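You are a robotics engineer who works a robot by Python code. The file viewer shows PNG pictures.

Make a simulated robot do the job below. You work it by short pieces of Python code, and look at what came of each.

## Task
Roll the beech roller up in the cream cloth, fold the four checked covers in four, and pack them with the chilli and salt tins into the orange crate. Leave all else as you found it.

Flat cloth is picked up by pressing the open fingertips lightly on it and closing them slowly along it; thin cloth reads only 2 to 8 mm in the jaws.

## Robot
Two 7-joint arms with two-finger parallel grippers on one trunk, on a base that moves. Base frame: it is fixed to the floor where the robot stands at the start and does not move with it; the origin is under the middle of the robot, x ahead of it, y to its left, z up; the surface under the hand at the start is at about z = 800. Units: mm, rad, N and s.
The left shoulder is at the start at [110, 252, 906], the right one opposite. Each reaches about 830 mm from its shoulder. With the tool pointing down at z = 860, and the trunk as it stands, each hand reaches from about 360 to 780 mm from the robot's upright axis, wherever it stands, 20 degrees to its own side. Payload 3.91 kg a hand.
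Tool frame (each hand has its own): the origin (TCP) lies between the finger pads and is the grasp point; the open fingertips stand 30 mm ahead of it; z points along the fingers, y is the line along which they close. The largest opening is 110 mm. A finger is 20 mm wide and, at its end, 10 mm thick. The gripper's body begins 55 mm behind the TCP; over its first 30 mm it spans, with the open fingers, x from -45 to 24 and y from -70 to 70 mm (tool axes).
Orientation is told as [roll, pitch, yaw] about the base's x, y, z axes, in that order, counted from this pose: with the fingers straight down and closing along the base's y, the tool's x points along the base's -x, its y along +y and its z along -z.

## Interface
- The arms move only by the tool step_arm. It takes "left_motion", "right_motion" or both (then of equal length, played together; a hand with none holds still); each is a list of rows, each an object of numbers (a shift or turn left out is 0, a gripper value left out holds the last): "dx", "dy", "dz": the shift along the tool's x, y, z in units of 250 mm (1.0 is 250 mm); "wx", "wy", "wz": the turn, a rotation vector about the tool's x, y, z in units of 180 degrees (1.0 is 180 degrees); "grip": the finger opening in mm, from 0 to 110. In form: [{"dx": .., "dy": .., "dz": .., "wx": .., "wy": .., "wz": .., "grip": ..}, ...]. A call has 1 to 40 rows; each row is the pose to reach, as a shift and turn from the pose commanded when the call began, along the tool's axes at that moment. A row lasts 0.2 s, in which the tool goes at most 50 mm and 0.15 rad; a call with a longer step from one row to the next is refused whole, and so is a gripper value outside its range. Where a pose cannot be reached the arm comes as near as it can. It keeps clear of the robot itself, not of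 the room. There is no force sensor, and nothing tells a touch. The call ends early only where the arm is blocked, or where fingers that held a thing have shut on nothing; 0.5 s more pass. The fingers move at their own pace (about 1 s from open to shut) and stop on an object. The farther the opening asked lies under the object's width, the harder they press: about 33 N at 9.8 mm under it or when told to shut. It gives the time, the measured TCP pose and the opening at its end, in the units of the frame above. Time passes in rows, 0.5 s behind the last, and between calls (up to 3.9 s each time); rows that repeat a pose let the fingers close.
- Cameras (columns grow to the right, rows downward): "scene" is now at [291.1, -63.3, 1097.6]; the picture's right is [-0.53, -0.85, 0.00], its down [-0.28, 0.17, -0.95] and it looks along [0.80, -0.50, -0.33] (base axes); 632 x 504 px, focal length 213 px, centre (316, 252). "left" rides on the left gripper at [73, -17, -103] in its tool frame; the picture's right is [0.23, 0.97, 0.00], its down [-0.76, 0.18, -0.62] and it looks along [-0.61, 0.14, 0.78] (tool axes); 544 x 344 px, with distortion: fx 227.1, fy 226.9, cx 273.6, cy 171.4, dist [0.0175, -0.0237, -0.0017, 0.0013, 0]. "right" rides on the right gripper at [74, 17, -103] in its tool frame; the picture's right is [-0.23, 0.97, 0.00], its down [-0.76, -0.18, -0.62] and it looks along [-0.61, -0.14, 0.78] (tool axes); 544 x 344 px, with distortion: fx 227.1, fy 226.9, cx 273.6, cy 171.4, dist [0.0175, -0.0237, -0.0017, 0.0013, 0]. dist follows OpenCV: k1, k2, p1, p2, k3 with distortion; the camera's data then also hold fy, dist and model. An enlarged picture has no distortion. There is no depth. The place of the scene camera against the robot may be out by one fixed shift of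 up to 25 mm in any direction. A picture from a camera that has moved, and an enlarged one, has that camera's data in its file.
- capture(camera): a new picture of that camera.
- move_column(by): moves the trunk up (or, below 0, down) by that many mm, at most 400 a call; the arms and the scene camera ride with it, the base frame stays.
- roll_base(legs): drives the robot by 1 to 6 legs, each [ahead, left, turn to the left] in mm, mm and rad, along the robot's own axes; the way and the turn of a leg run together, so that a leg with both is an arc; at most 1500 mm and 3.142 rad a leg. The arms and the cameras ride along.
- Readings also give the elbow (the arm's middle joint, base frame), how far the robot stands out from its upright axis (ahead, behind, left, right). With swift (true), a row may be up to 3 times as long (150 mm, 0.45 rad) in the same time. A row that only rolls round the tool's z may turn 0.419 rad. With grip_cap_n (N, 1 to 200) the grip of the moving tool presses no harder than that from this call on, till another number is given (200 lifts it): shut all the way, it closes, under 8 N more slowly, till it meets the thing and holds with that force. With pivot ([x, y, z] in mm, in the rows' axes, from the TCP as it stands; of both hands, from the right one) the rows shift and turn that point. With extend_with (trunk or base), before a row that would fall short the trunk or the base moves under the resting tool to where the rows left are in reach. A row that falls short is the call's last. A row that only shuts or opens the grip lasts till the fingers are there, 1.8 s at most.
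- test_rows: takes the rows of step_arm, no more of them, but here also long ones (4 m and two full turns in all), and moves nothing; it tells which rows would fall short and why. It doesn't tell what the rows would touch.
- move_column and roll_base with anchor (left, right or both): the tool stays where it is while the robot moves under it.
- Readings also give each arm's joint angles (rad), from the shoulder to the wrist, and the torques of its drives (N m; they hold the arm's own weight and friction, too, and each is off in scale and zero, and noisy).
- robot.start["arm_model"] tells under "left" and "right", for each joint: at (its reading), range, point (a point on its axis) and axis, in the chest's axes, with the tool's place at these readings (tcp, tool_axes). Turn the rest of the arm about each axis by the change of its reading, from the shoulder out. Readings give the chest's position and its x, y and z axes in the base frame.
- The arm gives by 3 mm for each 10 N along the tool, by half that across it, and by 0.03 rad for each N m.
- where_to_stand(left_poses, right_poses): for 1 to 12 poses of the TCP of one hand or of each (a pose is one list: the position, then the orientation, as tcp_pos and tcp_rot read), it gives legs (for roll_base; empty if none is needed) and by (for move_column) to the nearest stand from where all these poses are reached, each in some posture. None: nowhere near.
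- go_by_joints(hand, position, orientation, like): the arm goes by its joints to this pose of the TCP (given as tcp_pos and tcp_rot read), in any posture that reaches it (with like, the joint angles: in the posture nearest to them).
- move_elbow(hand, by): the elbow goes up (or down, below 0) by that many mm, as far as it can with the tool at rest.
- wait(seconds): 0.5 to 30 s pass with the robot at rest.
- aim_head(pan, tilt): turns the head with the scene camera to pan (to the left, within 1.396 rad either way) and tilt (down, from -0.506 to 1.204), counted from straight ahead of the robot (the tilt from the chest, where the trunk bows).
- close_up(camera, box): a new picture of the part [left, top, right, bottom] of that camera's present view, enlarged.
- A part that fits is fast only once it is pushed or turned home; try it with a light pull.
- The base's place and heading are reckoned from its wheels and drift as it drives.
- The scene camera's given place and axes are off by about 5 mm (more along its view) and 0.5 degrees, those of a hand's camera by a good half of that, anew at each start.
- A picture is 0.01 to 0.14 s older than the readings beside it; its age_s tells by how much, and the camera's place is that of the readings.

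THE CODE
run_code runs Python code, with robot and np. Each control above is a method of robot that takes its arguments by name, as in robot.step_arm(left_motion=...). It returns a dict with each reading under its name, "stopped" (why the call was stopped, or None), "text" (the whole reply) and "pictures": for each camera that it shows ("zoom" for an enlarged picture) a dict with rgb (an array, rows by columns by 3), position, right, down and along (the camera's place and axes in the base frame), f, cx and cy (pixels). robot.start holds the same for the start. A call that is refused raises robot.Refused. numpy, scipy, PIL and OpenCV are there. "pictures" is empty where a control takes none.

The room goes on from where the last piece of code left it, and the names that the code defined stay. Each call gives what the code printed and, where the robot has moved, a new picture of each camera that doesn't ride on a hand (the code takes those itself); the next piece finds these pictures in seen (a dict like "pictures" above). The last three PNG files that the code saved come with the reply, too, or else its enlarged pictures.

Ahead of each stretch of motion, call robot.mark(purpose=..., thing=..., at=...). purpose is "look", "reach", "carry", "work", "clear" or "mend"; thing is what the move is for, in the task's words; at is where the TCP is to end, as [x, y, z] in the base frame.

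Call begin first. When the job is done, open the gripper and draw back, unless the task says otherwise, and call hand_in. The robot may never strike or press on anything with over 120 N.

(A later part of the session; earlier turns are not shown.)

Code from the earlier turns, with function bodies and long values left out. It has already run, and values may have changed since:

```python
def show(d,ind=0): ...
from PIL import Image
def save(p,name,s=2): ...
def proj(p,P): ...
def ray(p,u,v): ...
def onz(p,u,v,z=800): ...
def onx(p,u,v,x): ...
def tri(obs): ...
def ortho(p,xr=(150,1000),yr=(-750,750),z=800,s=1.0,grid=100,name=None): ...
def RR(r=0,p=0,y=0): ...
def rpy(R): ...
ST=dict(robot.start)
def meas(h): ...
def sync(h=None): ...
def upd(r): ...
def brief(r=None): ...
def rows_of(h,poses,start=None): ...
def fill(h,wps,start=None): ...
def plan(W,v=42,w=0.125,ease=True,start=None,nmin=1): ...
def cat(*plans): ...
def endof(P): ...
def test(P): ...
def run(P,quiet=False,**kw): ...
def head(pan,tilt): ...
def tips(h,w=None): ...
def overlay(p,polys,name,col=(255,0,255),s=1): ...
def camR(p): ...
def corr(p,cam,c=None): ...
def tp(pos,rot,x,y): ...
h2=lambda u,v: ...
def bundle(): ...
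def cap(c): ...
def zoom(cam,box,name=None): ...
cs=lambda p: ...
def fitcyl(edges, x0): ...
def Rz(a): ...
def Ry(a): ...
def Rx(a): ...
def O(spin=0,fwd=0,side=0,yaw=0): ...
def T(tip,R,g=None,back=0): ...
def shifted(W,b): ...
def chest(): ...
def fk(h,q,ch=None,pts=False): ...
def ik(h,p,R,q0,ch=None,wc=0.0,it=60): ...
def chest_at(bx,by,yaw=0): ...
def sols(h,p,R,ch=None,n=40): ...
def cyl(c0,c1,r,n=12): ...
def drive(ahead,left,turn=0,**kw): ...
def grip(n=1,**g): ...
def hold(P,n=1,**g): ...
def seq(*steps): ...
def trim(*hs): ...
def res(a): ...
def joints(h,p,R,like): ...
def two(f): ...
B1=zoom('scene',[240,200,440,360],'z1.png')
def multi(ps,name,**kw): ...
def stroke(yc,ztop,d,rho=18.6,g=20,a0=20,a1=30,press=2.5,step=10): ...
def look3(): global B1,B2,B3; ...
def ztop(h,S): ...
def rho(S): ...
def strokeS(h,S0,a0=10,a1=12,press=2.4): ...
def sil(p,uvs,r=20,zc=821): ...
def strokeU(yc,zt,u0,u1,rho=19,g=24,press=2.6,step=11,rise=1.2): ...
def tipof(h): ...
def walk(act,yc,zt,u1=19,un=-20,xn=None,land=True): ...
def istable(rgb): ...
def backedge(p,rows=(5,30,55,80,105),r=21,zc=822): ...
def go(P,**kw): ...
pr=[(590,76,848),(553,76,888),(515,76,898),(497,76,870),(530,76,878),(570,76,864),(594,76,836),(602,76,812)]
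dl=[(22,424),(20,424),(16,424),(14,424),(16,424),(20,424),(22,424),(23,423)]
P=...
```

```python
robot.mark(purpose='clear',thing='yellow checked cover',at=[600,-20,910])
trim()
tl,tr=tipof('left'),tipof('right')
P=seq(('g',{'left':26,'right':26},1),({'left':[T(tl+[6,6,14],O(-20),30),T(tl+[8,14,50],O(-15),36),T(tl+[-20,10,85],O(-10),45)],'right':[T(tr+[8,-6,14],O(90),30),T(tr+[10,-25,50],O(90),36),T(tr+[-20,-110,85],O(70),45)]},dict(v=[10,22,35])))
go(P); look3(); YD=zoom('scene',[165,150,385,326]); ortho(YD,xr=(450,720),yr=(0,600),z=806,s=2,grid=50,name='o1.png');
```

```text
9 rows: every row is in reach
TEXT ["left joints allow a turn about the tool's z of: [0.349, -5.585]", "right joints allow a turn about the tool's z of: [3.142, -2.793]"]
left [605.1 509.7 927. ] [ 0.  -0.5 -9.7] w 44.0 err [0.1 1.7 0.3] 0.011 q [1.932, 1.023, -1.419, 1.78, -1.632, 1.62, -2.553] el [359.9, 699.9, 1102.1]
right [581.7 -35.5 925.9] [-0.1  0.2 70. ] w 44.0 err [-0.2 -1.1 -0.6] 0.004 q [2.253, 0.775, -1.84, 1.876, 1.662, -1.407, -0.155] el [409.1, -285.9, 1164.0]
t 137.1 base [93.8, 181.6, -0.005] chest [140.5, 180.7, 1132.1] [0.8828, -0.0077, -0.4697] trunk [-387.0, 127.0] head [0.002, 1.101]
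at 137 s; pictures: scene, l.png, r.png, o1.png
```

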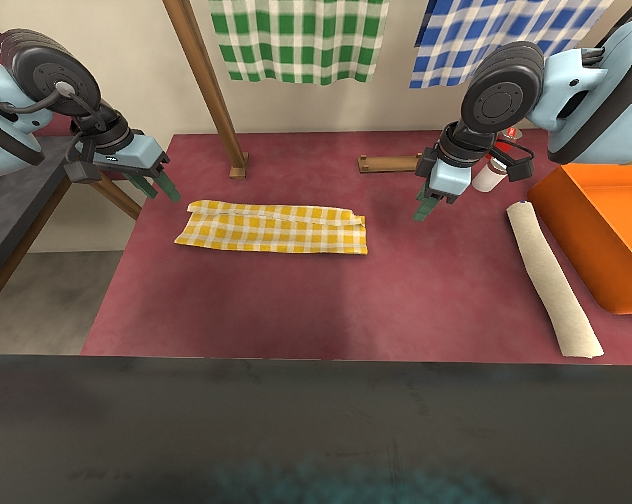

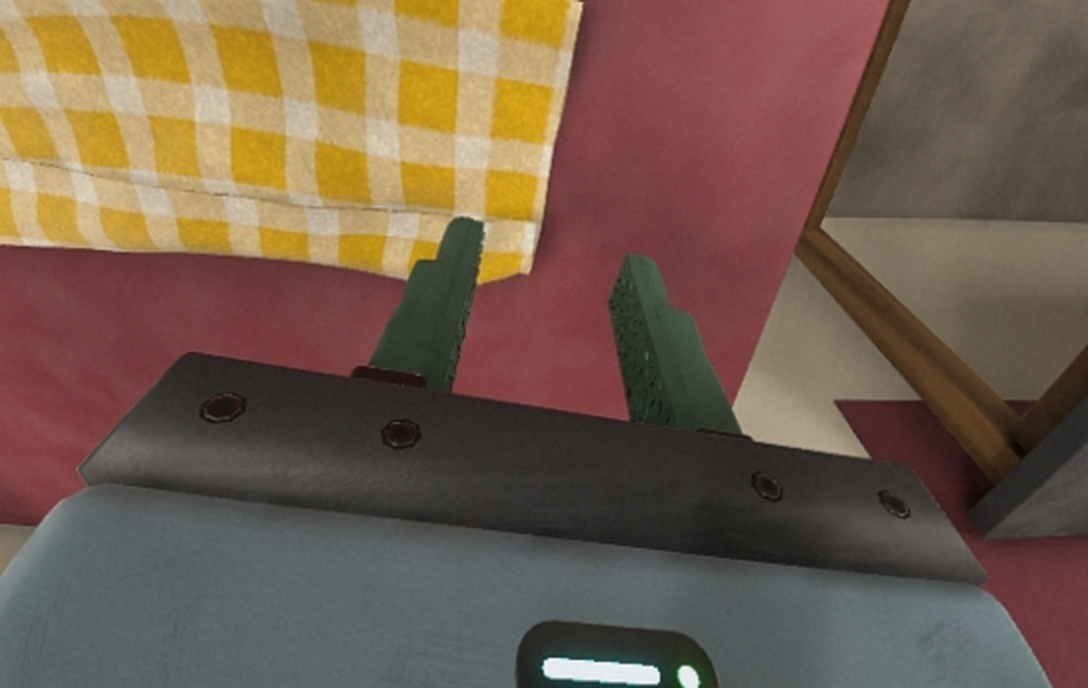

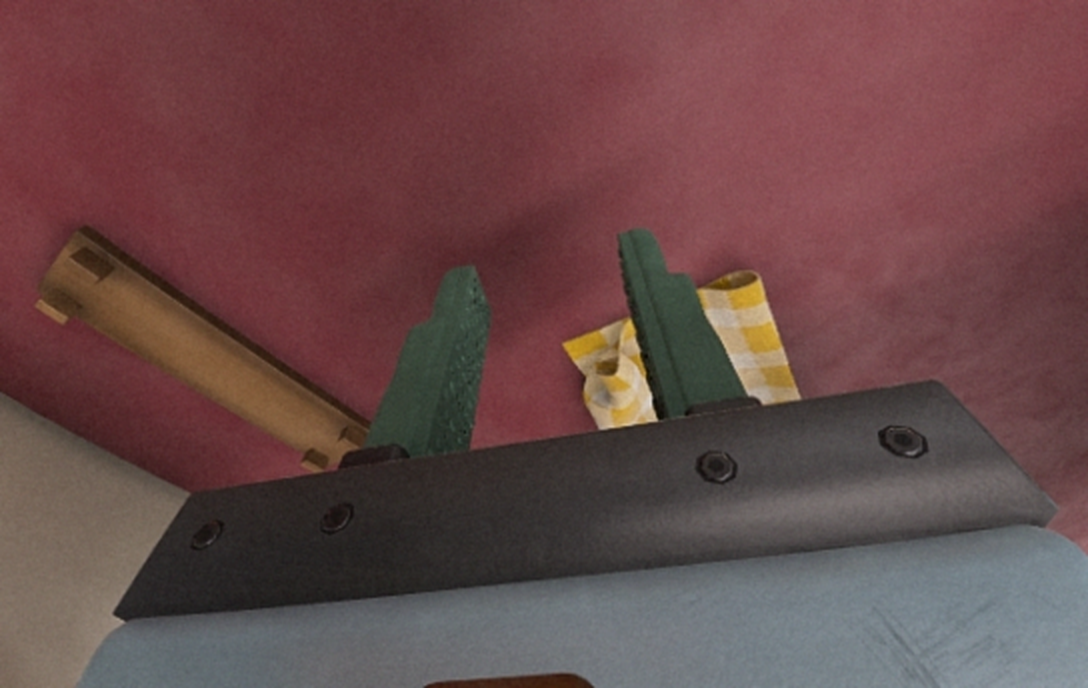

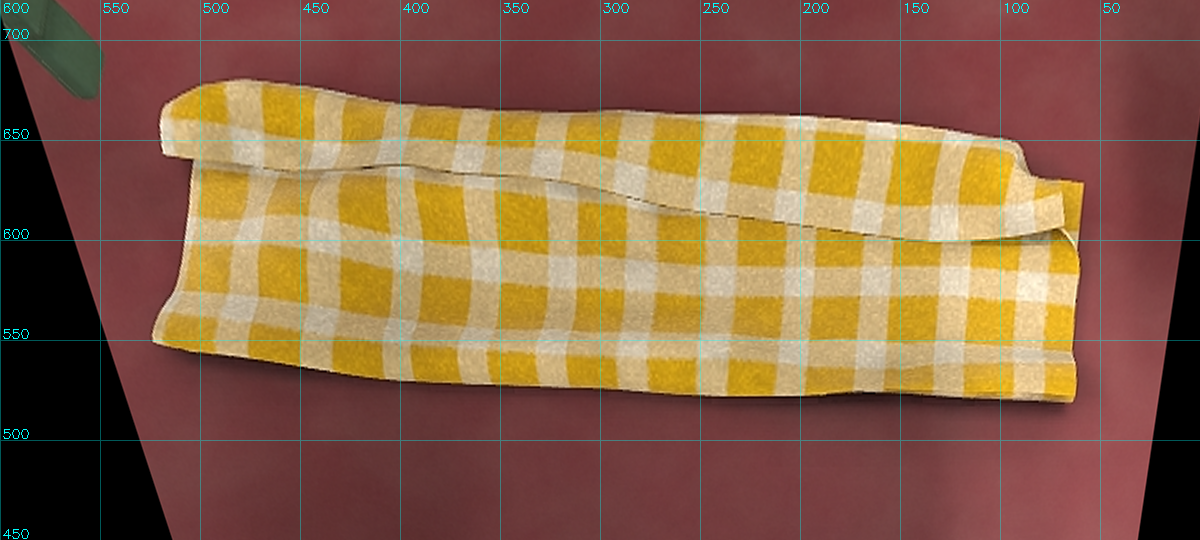

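```python
YA=zoom('scene',[325,195,385,243],'z1.png'); YB=zoom('scene',[168,188,228,236],'z2.png'); YR=zoom('right',[270,125,410,214]); YL=zoom('left',[190,60,310,150])
Image.fromarray(np.vstack([YR['rgb'],YL['rgb']])).resize((816,1032)).save('z3.png')
```

```text
at 137 s; pictures: z1.png, z2.png, z3.png
```

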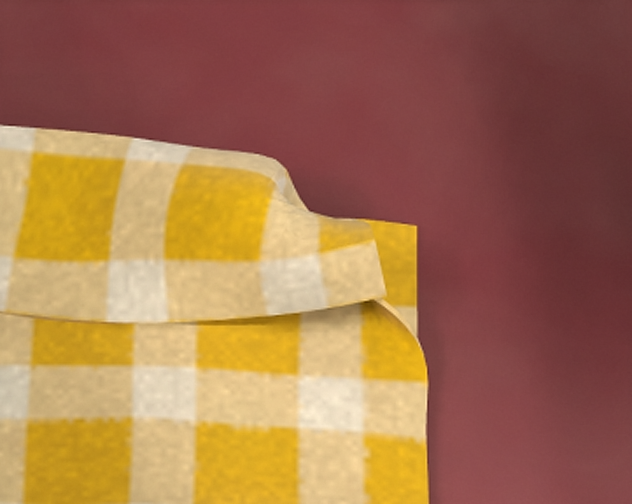

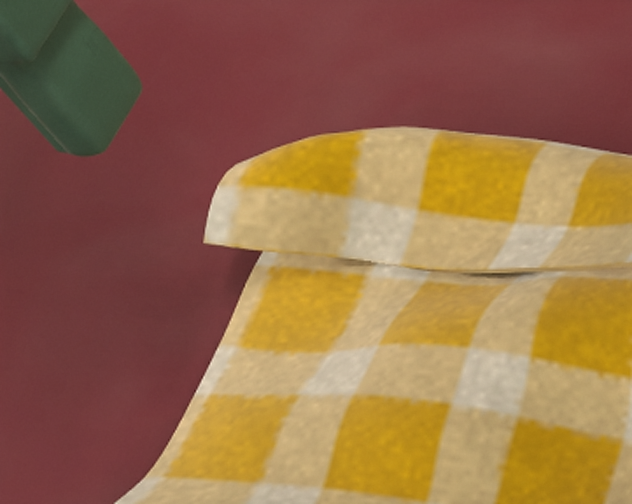

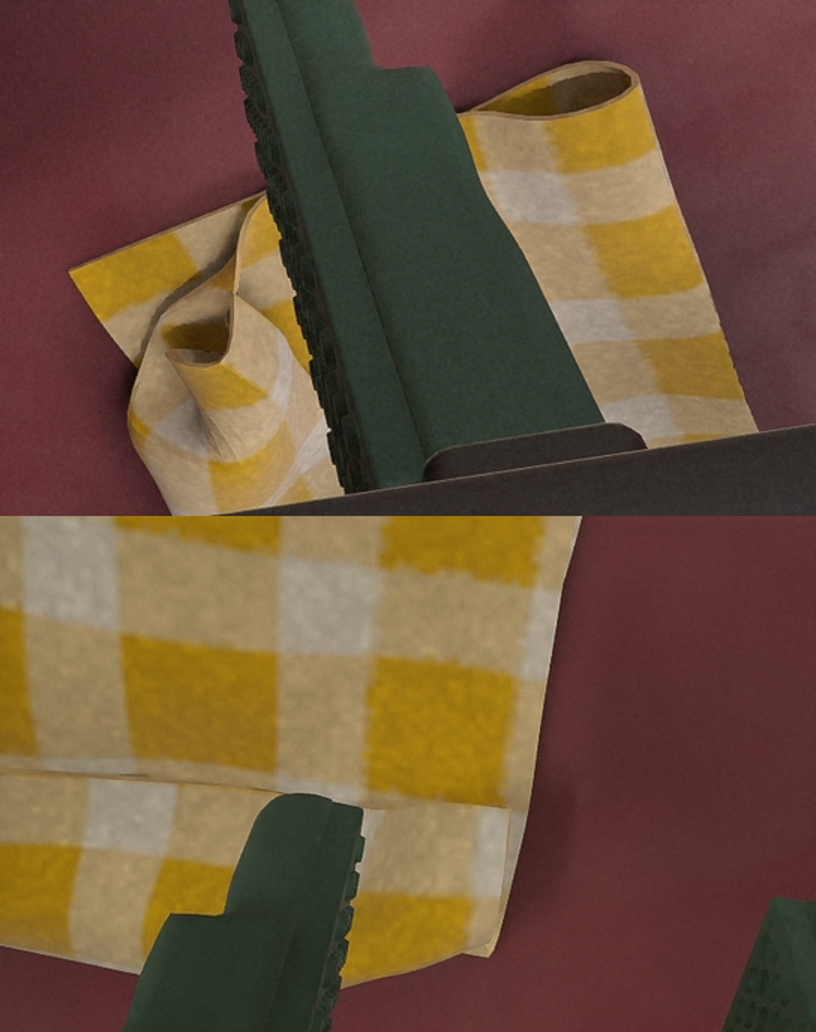

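```python
print('R corner',tri([(YA,386,297),(YR,158,195)]),'R side top',tri([(YA,375,240),(YR,148,238)]),'lower corner',tri([(YA,417,226),(YR,46,180)]))
print('R white sq',tri([(YA,270,316),(YR,193,237)]))
print('L corner',tri([(YB,204,243),(YL,340,196)]),'L a',tri([(YB,346,257),(YL,243,195)]),'L b',tri([(YB,240,187),(YL,314,254)]),'L upper sq',tri([(YB,366,268),(YL,246,175)]))
print('L lower corner',onz(YL,326,293,803))
print('edge mid L',tri([(YB,492,271),(YL,117,179)]),tri([(YB,548,272),(YL,61,175)]))
```

```text
R corner (array([598.1,  70.5, 816.9]), [0.9, 0.9]) R side top (array([605.4,  74.5, 828.6]), [1.2, 1.2]) lower corner (array([629.3,  57. , 802.5]), [1.0, 1.0])
R white sq (array([597.8,  97. , 810.5]), [0.1, 0.1])
L corner (array([624.9, 502.7, 826.3]), [1.5, 1.5]) L a (array([632.1, 477.6, 812.3]), [1.3, 1.3]) L b (array([639.7, 496.9, 828.7]), [1.5, 1.5]) L upper sq (array([631.8, 476.8, 805.2]), [3.4, 3.4])
L lower corner [664.2 500.2 803. ]
edge mid L (array([631.7, 444. , 807.4]), [1.3, 1.3]) (array([630.9, 429.8, 808.3]), [1.2, 1.2])
at 137 s; pictures: none, as the robot has not moved
```

```python
robot.mark(purpose='mend',thing='yellow checked cover, grip the true corners',at=[686,74,835])
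trim()
NF={'right':(584,686,73),'left':(610,711,494)}
def st(h,z,g=None,s=0):
    n,f,y=NF[h]; n=n+(f-n)*s
    return T([(n+f)/2,y,z],O(90),f-n if g is None else g)
P=plan({h:[st(h,850),st(h,809.3 if h=='left' else 808.6)] for h in NF},v=[35,12]); go(P)
look3()
```

```text
19 rows: every row is in reach
TEXT ["left joints allow a turn about the tool's z of: [2.094, -3.84]", "right joints allow a turn about the tool's z of: [3.491, -2.443]"]
left [660.8 494.8 838.8] [-0.1  0.1 90.4] w 101.0 err [ 0.3  0.8 -0.5] 0.008 q [1.801, 0.836, -1.463, 1.482, -1.735, 1.47, -0.911] el [399.9, 656.9, 1064.2]
right [634.9  72.9 838.7] [ 0.   0.3 89.9] w 102.0 err [-0.1 -0.1  0.1] 0.005 q [2.058, 0.391, -1.859, 1.499, 1.588, -1.288, -0.471] el [474.1, -175.0, 1115.0]
t 141.2 base [93.8, 181.6, -0.005] chest [140.1, 180.7, 1133.1] [0.8835, -0.0078, -0.4684] trunk [-387.0, 127.0] head [0.002, 1.101]
at 141 s; pictures: scene, l.png, r.png
```

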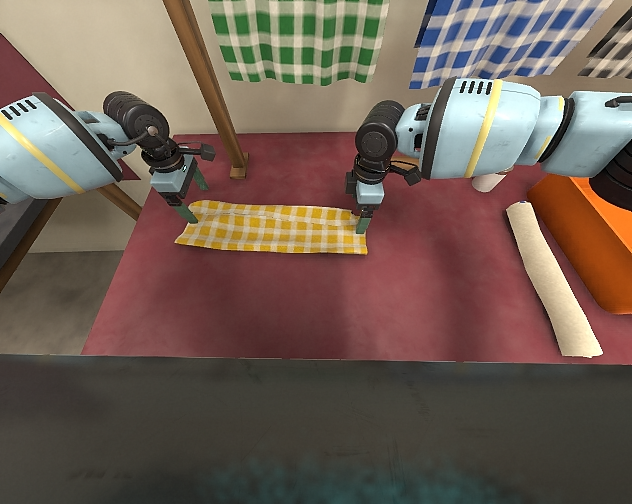

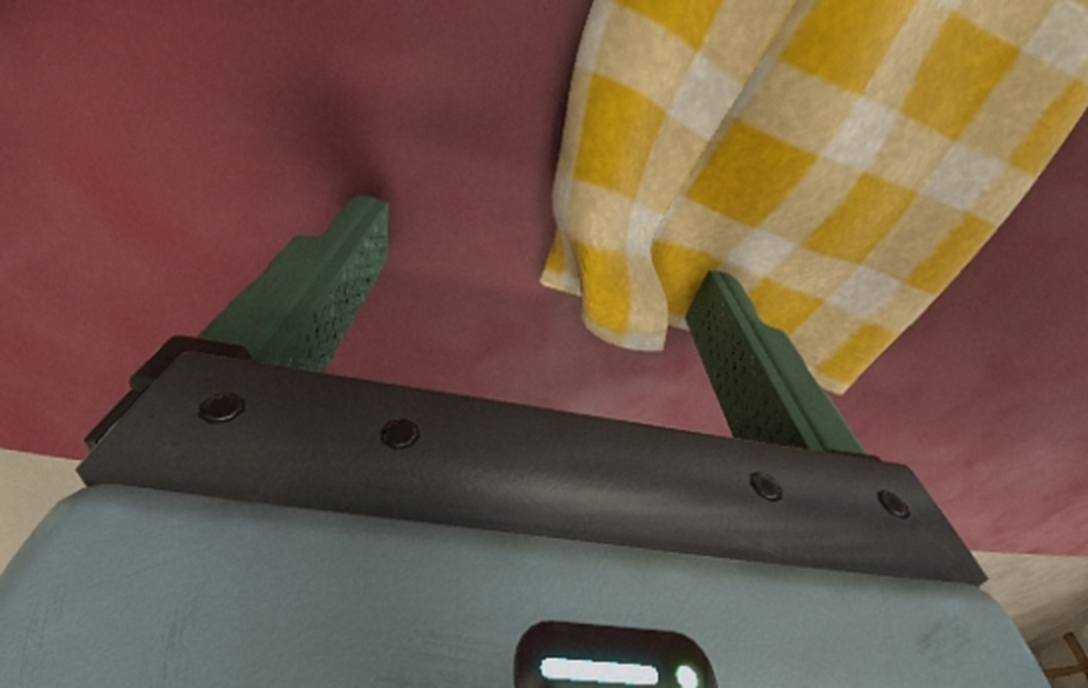

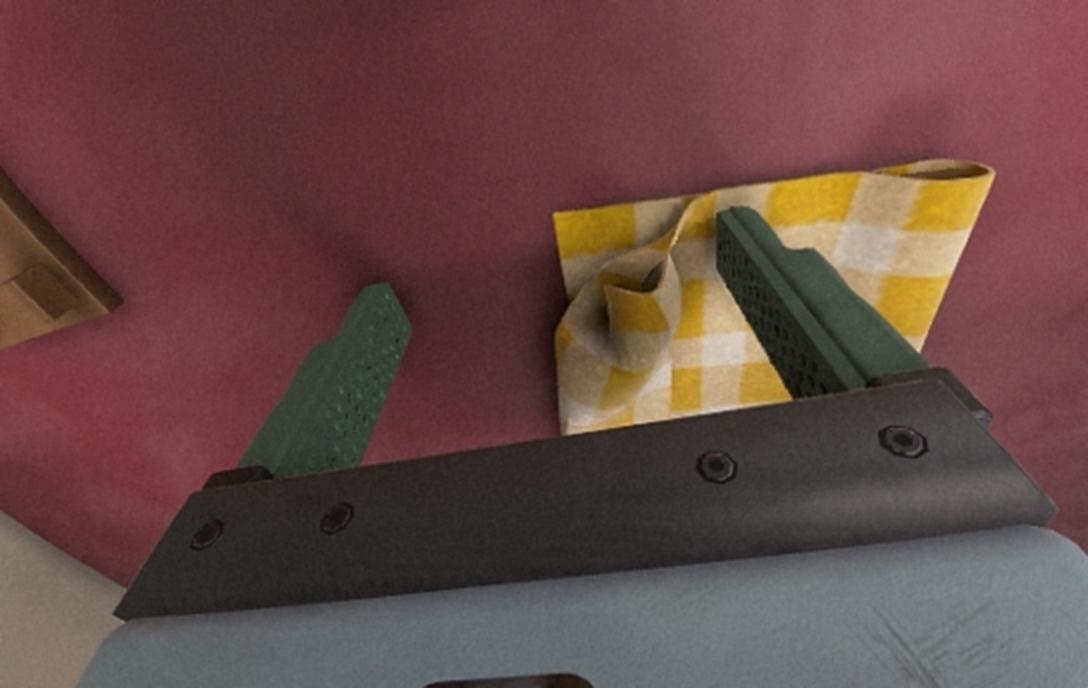

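```python
NF['right']=(584,686,76)
P={h:[] for h in NF}
ss=[0.0,0.1,0.2,0.3,0.4,0.5,0.6,0.7]
for h in NF:
    n,f,y=NF[h]; z0=809.3 if h=='left' else 808.6
    for i,s in enumerate(ss):
        s2=ss[min(i+1,len(ss)-1)]
        P[h].append(st(h,z0-(2.5*np.clip((s2-0.5)/0.2,0,1)),g=(f-n)*(1-s),s=s2))
go(P); look3()
```

```text
8 rows: every row is in reach
TEXT ["left joints allow a turn about the tool's z of: [1.92, -4.014]", "right joints allow a turn about the tool's z of: [3.84, -2.269]"]
left [696.4 494.8 836.9] [-0.2  0.2 90.3] w 30.6 err [0.5 0.8 0.1] 0.008 q [1.813, 0.738, -1.456, 1.292, -1.73, 1.466, -1.007] el [421.0, 631.8, 1061.9]
right [670.   75.8 836.8] [-0.2  0.3 89.9] w 30.4 err [-0.7 -0.2  0.7] 0.006 q [2.03, 0.325, -1.831, 1.316, 1.607, -1.307, -0.588] el [479.1, -153.1, 1107.0]
t 143.7 base [93.8, 181.6, -0.005] chest [140.1, 180.6, 1133.1] [0.8835, -0.0077, -0.4684] trunk [-387.0, 127.0] head [0.002, 1.101]
at 144 s; pictures: scene, l.png, r.png
```

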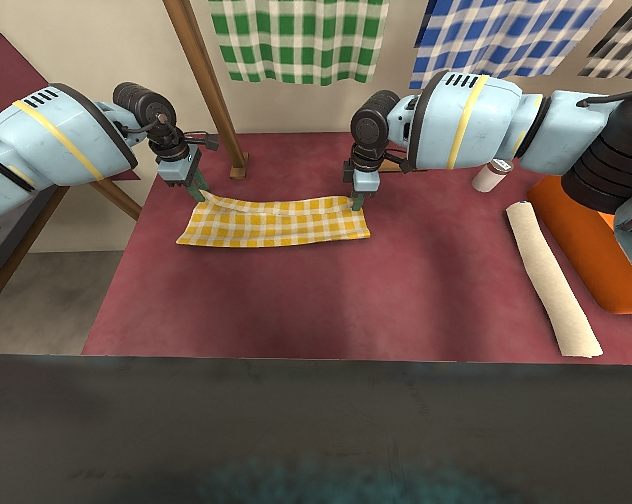

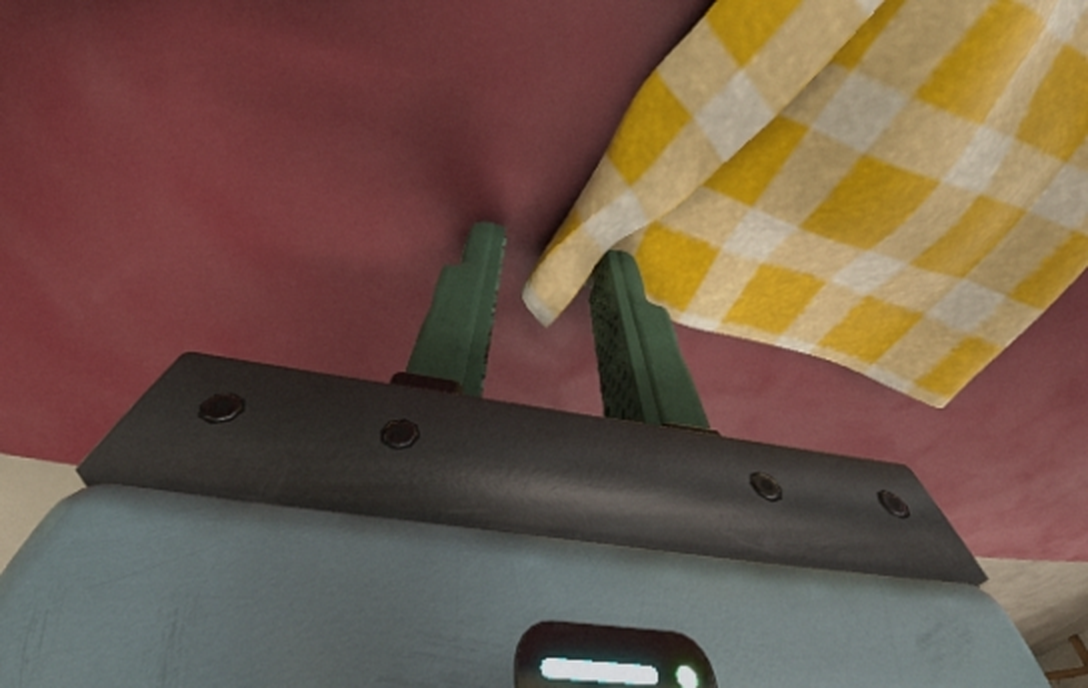

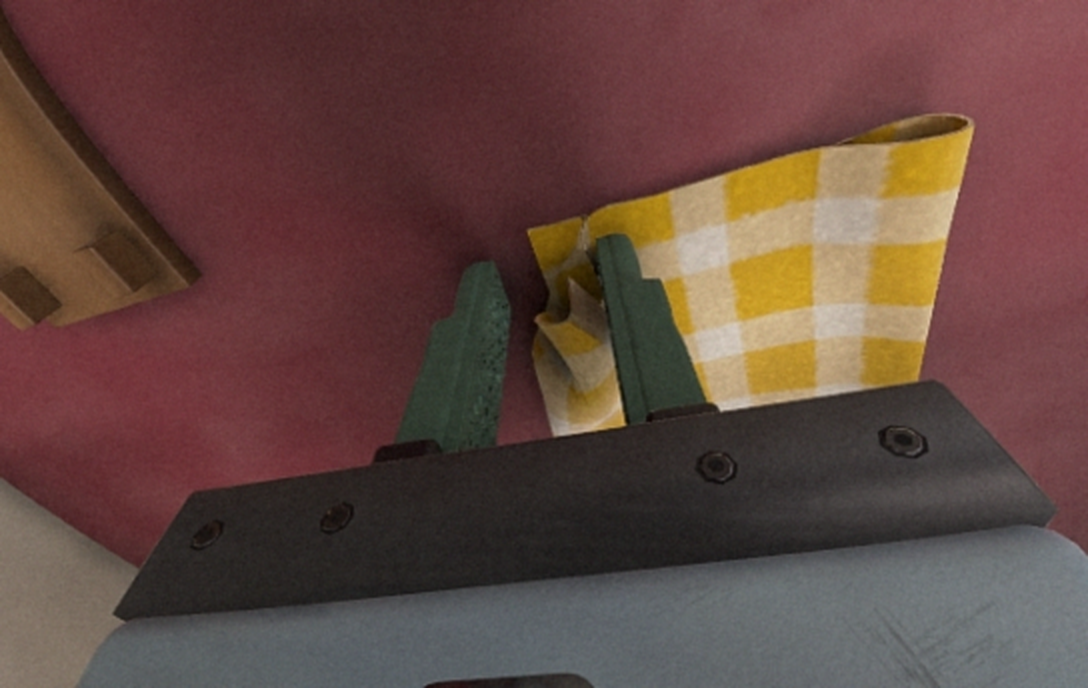

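```python
YA=zoom('scene',[320,180,380,228],'z1.png'); YR=zoom('right',[230,95,350,215]); YL=zoom('left',[230,80,350,200])
Image.fromarray(np.hstack([YR['rgb'],YL['rgb']])).resize((2*2*YR['rgb'].shape[1],2*YR['rgb'].shape[0]),Image.LANCZOS).save('z2.png'); print(YR['rgb'].shape)
YB=zoom('scene',[180,170,240,218],'z3.png')
```

```text
(346, 544, 3)
at 144 s; pictures: z1.png, z3.png
```

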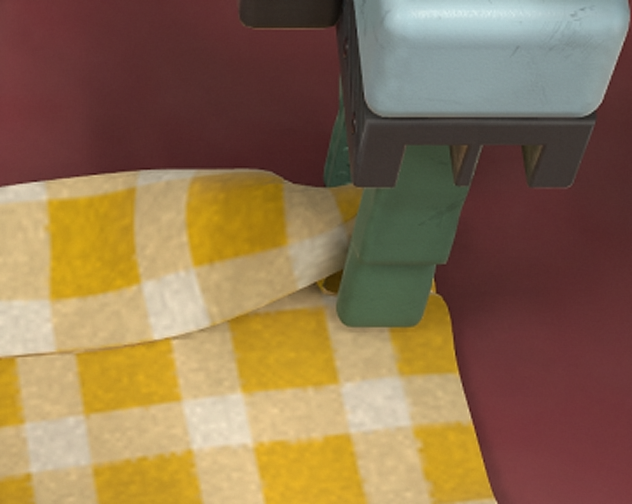

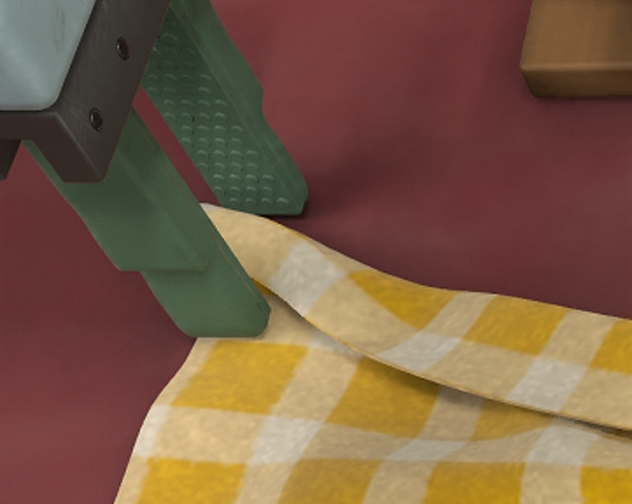

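```python
YR=zoom('right',[235,95,345,205]); YL=zoom('left',[230,80,350,200])
def grid_overlay(p,h,name,s=2):
    pos,R=meas(h); w=ST[h+'_gripper_width']; polys=[]
    for dz in(0,10,20,30):
        polys.append([pos+R@np.array([x,y,30-dz]) for x,y in[(-10,-w/2),(10,-w/2),(10,w/2),(-10,w/2)]])
    overlay(p,polys,name,s=s)
grid_overlay(YR,'right','z1.png'); grid_overlay(YL,'left','z2.png'); save(YR,'z3.png')
```

```text
at 144 s; pictures: z1.png, z2.png, z3.png
```

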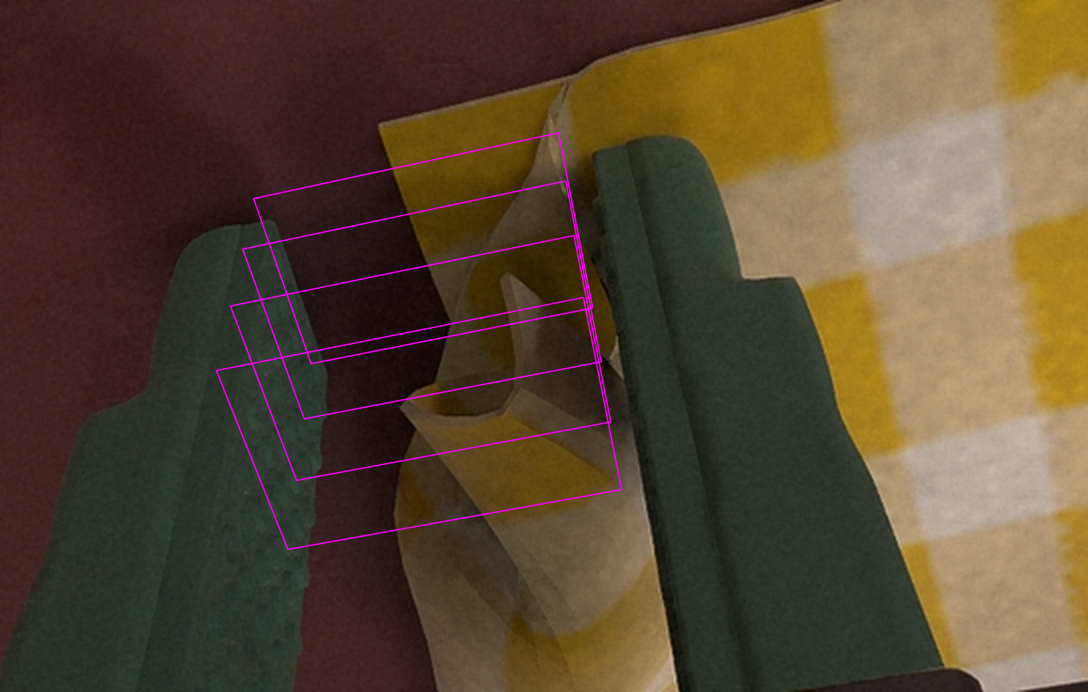

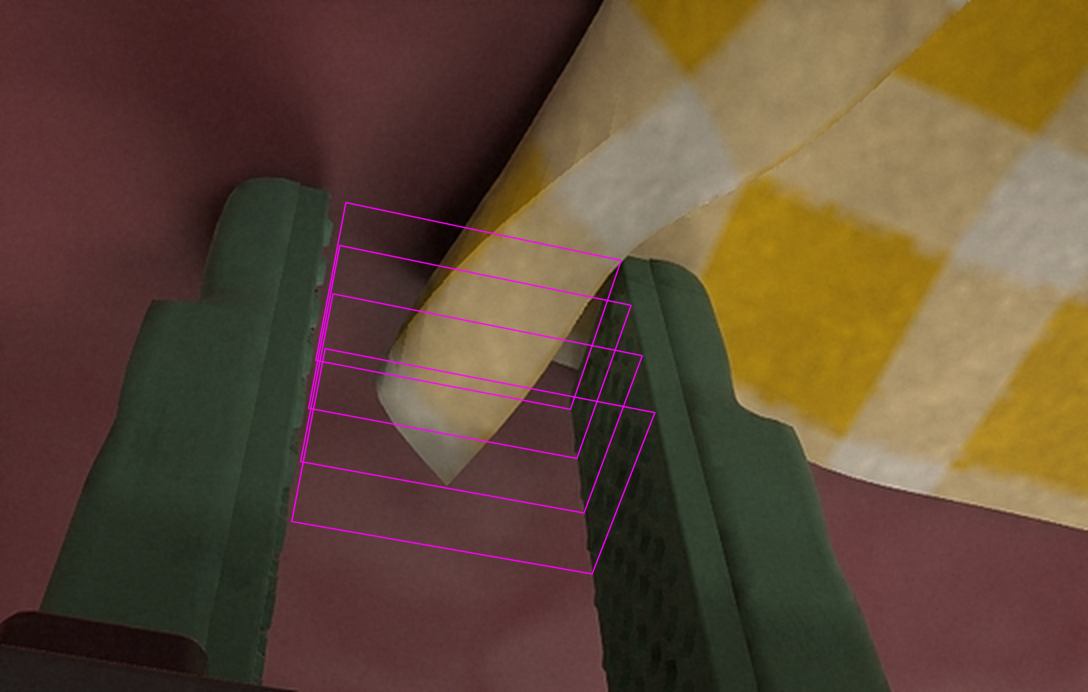

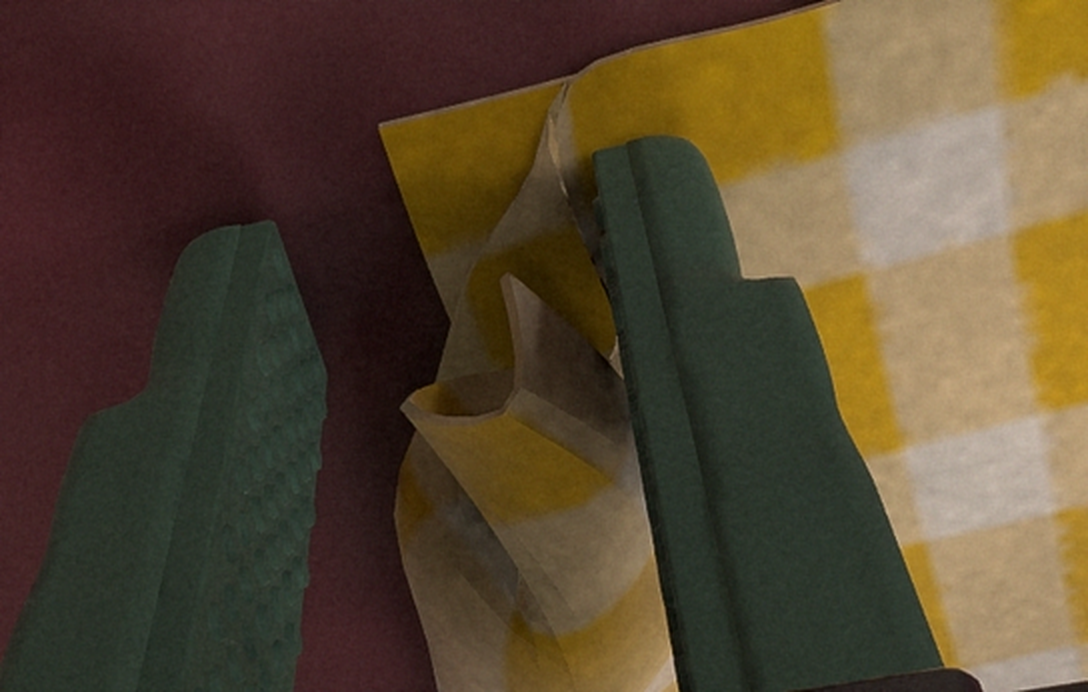

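```python
trim()
tl,tr=tipof('left'),tipof('right'); print(tl,tr)
P={'left':[T(tl+[1,0,1],O(90),30),T(tl+[2,0,2],O(90),22),T(tl+[2,0,2],O(90),13),T(tl+[2,0,2],O(90),0),T(tl+[2,0,2],O(90),0)],
   'right':[T([667,73,813],O(90),34),T([666,69,816],O(90),30),T([665,69,816],O(90),15),T([665,69,816],O(90),1),T([665,69,816],O(90),1)]}
go(P)
go(plan({'left':[T([690,494,845],O(90)),T([655,492,895],O(90))],'right':[T([662,69,850],O(90)),T([645,69,895],O(90))]},v=18))
look3(); YD=zoom('scene',[150,130,400,330],'z1.png')
```

```text
[696.4 494.8 806.9] [670.   75.8 806.8]
5 rows: every row is in reach
TEXT ["left joints allow a turn about the tool's z of: [1.92, -4.014]", "right joints allow a turn about the tool's z of: [3.491, -2.269]"]
left [698.4 495.2 839.5] [-0.3  0.2 90.3] w 2.2 err [0.  0.4 0.6] 0.008 q [1.817, 0.735, -1.454, 1.283, -1.728, 1.47, -1.012] el [422.1, 631.0, 1063.0]
right [665.7  69.5 845.9] [ 0.   0.2 90. ] w 1.8 err [ 0.7  0.5 -0.1] 0.004 q [2.044, 0.354, -1.822, 1.356, 1.611, -1.321, -0.579] el [477.0, -162.0, 1112.0]
t 145.2 base [93.8, 181.6, -0.005] chest [140.1, 180.7, 1133.1] [0.8835, -0.0078, -0.4685] trunk [-387.0, 127.0] head [0.002, 1.101]
7 rows: every row is in reach
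TEXT ["left joints allow a turn about the tool's z of: [2.094, -3.84]", "right joints allow a turn about the tool's z of: [3.491, -2.443]"]
left [654.3 492.5 924.8] [-0.2  0.3 90.3] w 2.2 err [-0.7  0.5 -0.2] 0.008 q [1.922, 0.869, -1.396, 1.562, -1.658, 1.634, -0.874] el [398.1, 666.1, 1096.1]
right [645.6  69.  924.8] [ 0.   0.1 90. ] w 1.8 err [ 0.6  0.  -0.2] 0.002 q [2.178, 0.414, -1.773, 1.499, 1.691, -1.428, -0.515] el [469.9, -180.9, 1155.0]
t 147.2 base [93.8, 181.6, -0.005] chest [140.2, 180.7, 1133.0] [0.8834, -0.0078, -0.4685] trunk [-387.0, 127.0] head [0.002, 1.101]
at 147 s; pictures: scene, l.png, r.png, z1.png
```

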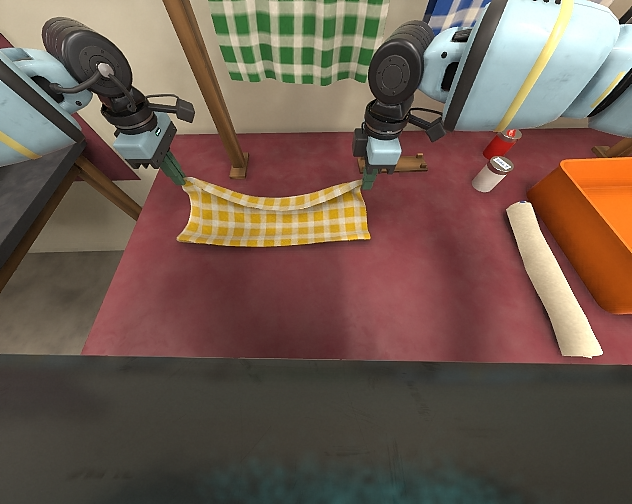

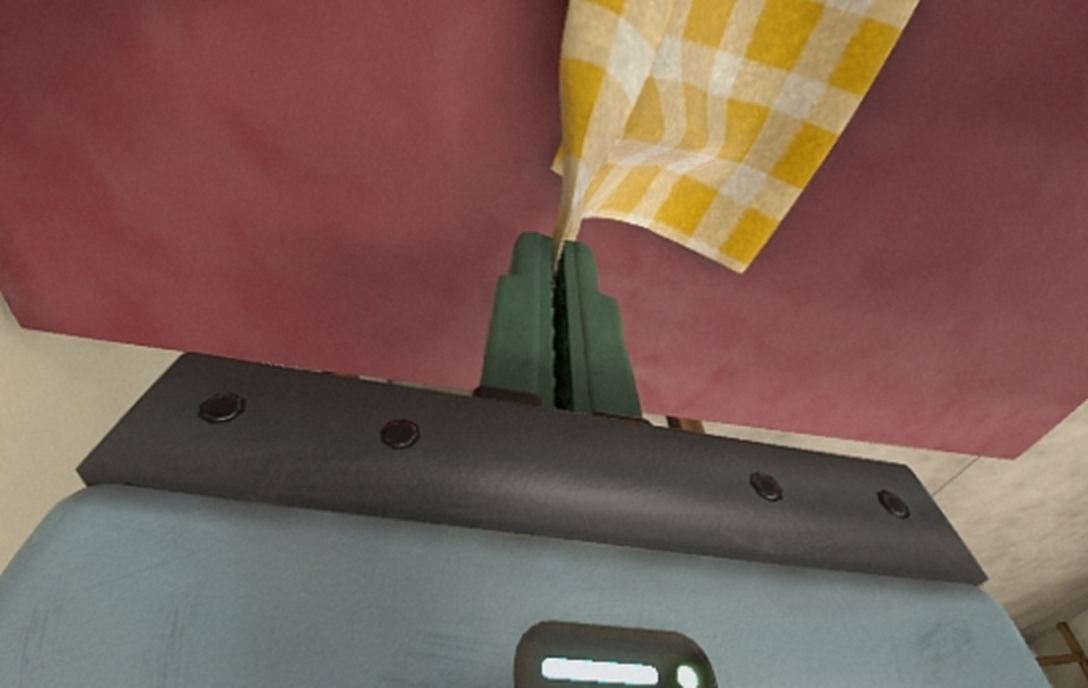

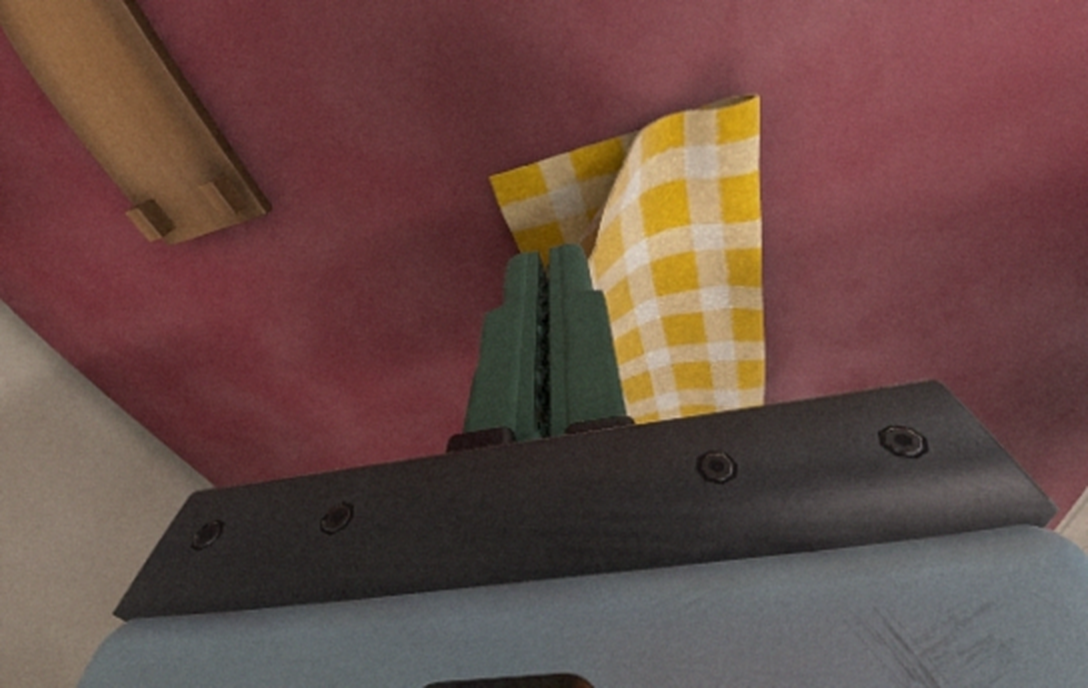

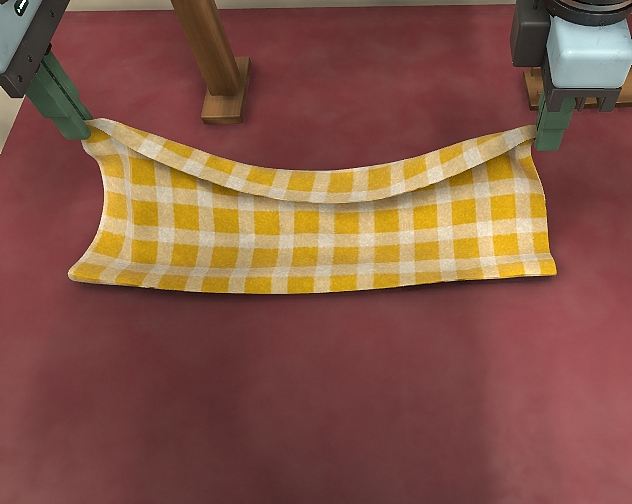

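```python
robot.mark(purpose='work',thing='yellow checked cover, fold in half',at=[655,62,845])
trim()
P=plan({'left':[T([600,505,960],O(90)),T([520,507,975],O(90)),T([450,507,950],O(90))],'right':[T([598,62,960],O(90)),T([520,60,975],O(90)),T([450,60,950],O(90))]},v=18); go(P)
look3(); YD=zoom('scene',[100,140,400,380],'z1.png'); ortho(B1,xr=(420,720),yr=(0,600),z=804,s=2,grid=50,name='o1.png');
```

```text
15 rows: every row is in reach
TEXT ["left joints allow a turn about the tool's z of: [2.443, -3.491]", "right joints allow a turn about the tool's z of: [3.142, -2.967]"]
left [449.7 504.8 979.2] [-0.2  0.3 90.3] w 2.2 err [-0.3 -2.2 -0.8] 0.008 q [1.962, 1.346, -1.292, 2.356, -1.456, 1.709, -0.541] el [266.1, 749.8, 1121.1]
right [449.8  60.4 979.6] [ 0.   0.1 90. ] w 1.8 err [-0.2  0.4 -0.4] 0.002 q [2.354, 0.628, -1.714, 2.269, 1.775, -1.445, 0.03] el [430.1, -246.1, 1201.9]
t 150.7 base [93.8, 181.6, -0.005] chest [140.3, 180.6, 1132.7] [0.8832, -0.0078, -0.469] trunk [-387.0, 127.0] head [0.002, 1.101]
at 151 s; pictures: scene, r.png, z1.png, o1.png
```

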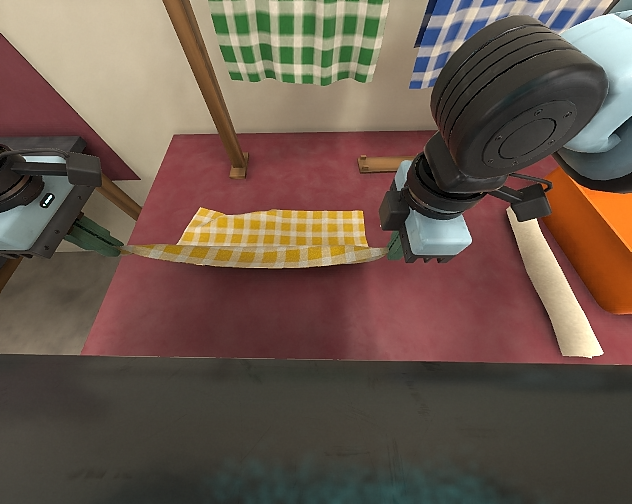

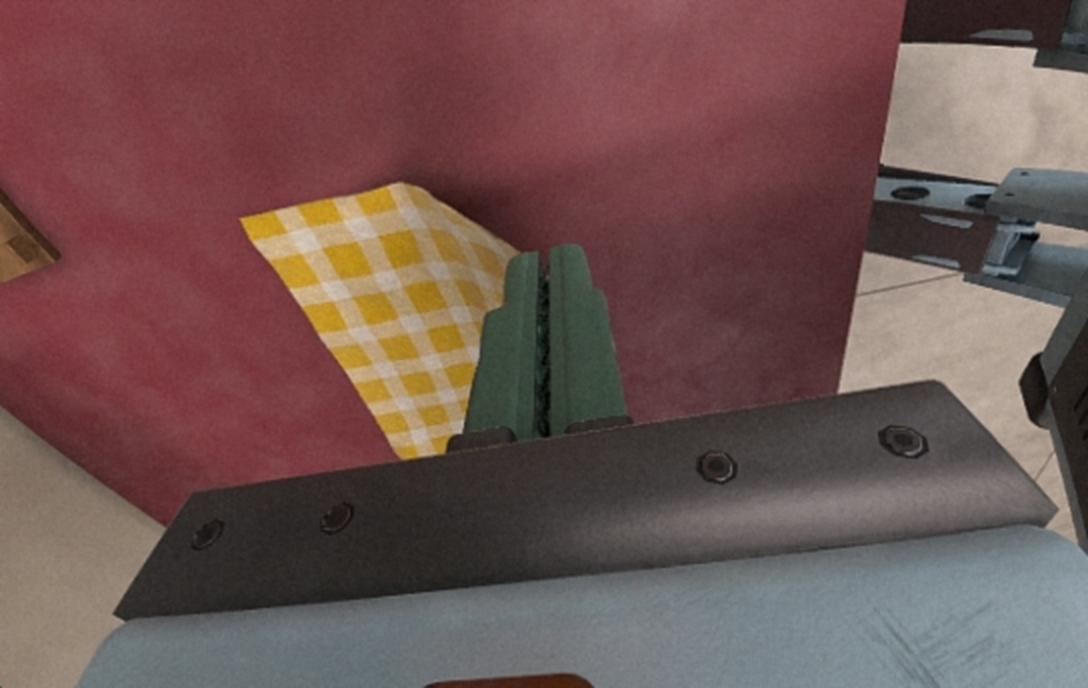

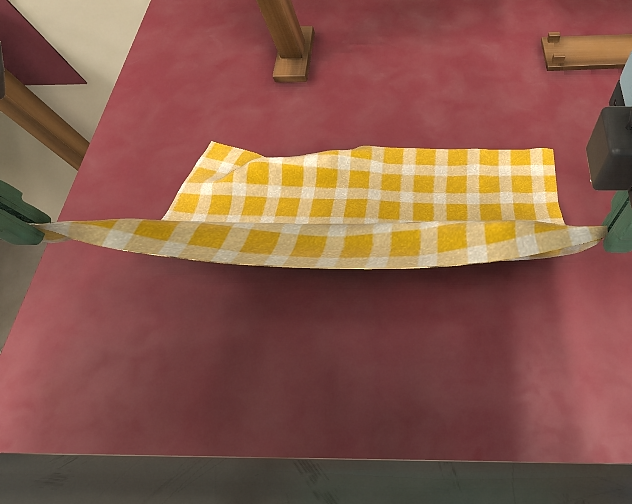

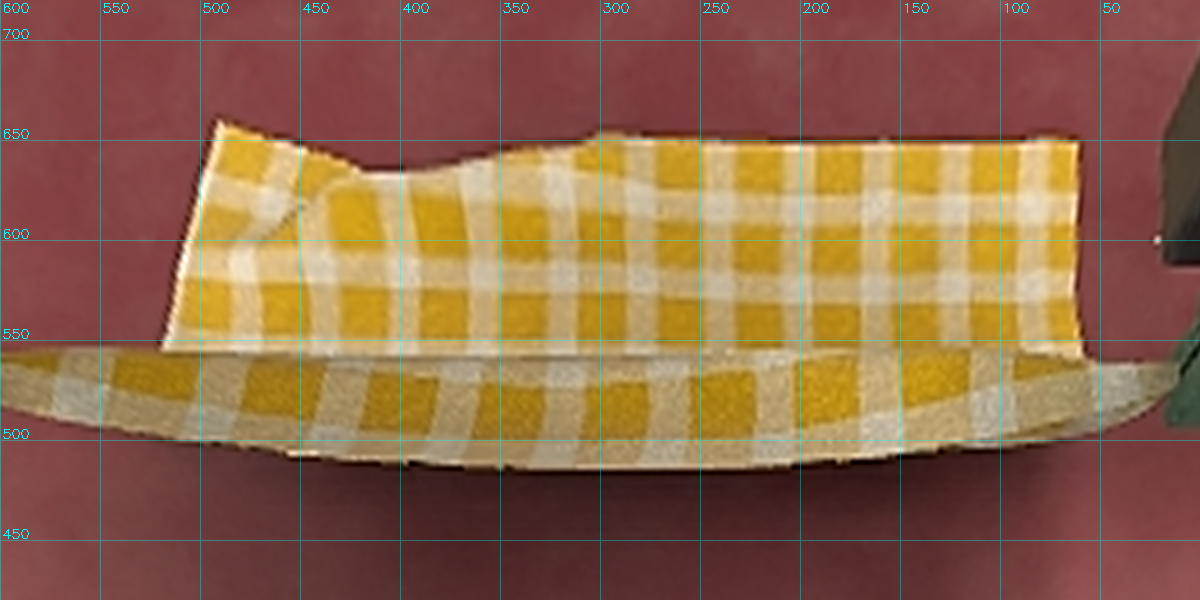

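```python
robot.mark(purpose='mend',thing='yellow checked cover, lift it clear to free the tucked edge',at=[630,500,1165])
trim()
P=plan({'left':[T([530,507,1050],O(90,8)),T([595,504,1125],O(90,16)),T([632,503,1135],O(90,18))],'right':[T([530,55,1050],O(90,4)),T([595,50,1125],O(90,8)),T([632,49,1135],O(90,10))]},v=[26,24,16]); go(P)
look3(); YD=zoom('scene',[60,0,420,288],'z1.png')
```

```text
13 rows: every row is in reach
TEXT ["left joints allow a turn about the tool's z of: [2.094, -3.665]", "right joints allow a turn about the tool's z of: [3.665, -2.443]"]
left [ 622.1  505.3 1164.1] [-18.3   0.3  90.3] w 2.2 err [-0.6  2.3  0.6] 0.009 q [2.328, 0.96, -1.251, 1.714, -1.559, 1.85, -0.805] el [366.0, 686.9, 1190.1]
right [ 627.7   49.8 1164.7] [-9.8  0.1 90. ] w 1.8 err [0.9 0.8 0.2] 0.004 q [2.552, 0.466, -1.59, 1.497, 1.85, -1.716, -0.531] el [428.9, -197.0, 1270.2]
t 154.2 base [93.8, 181.6, -0.005] chest [140.1, 180.7, 1133.2] [0.8835, -0.0078, -0.4683] trunk [-387.0, 127.0] head [0.002, 1.101]
at 156 s; pictures: scene, l.png, r.png, z1.png
```

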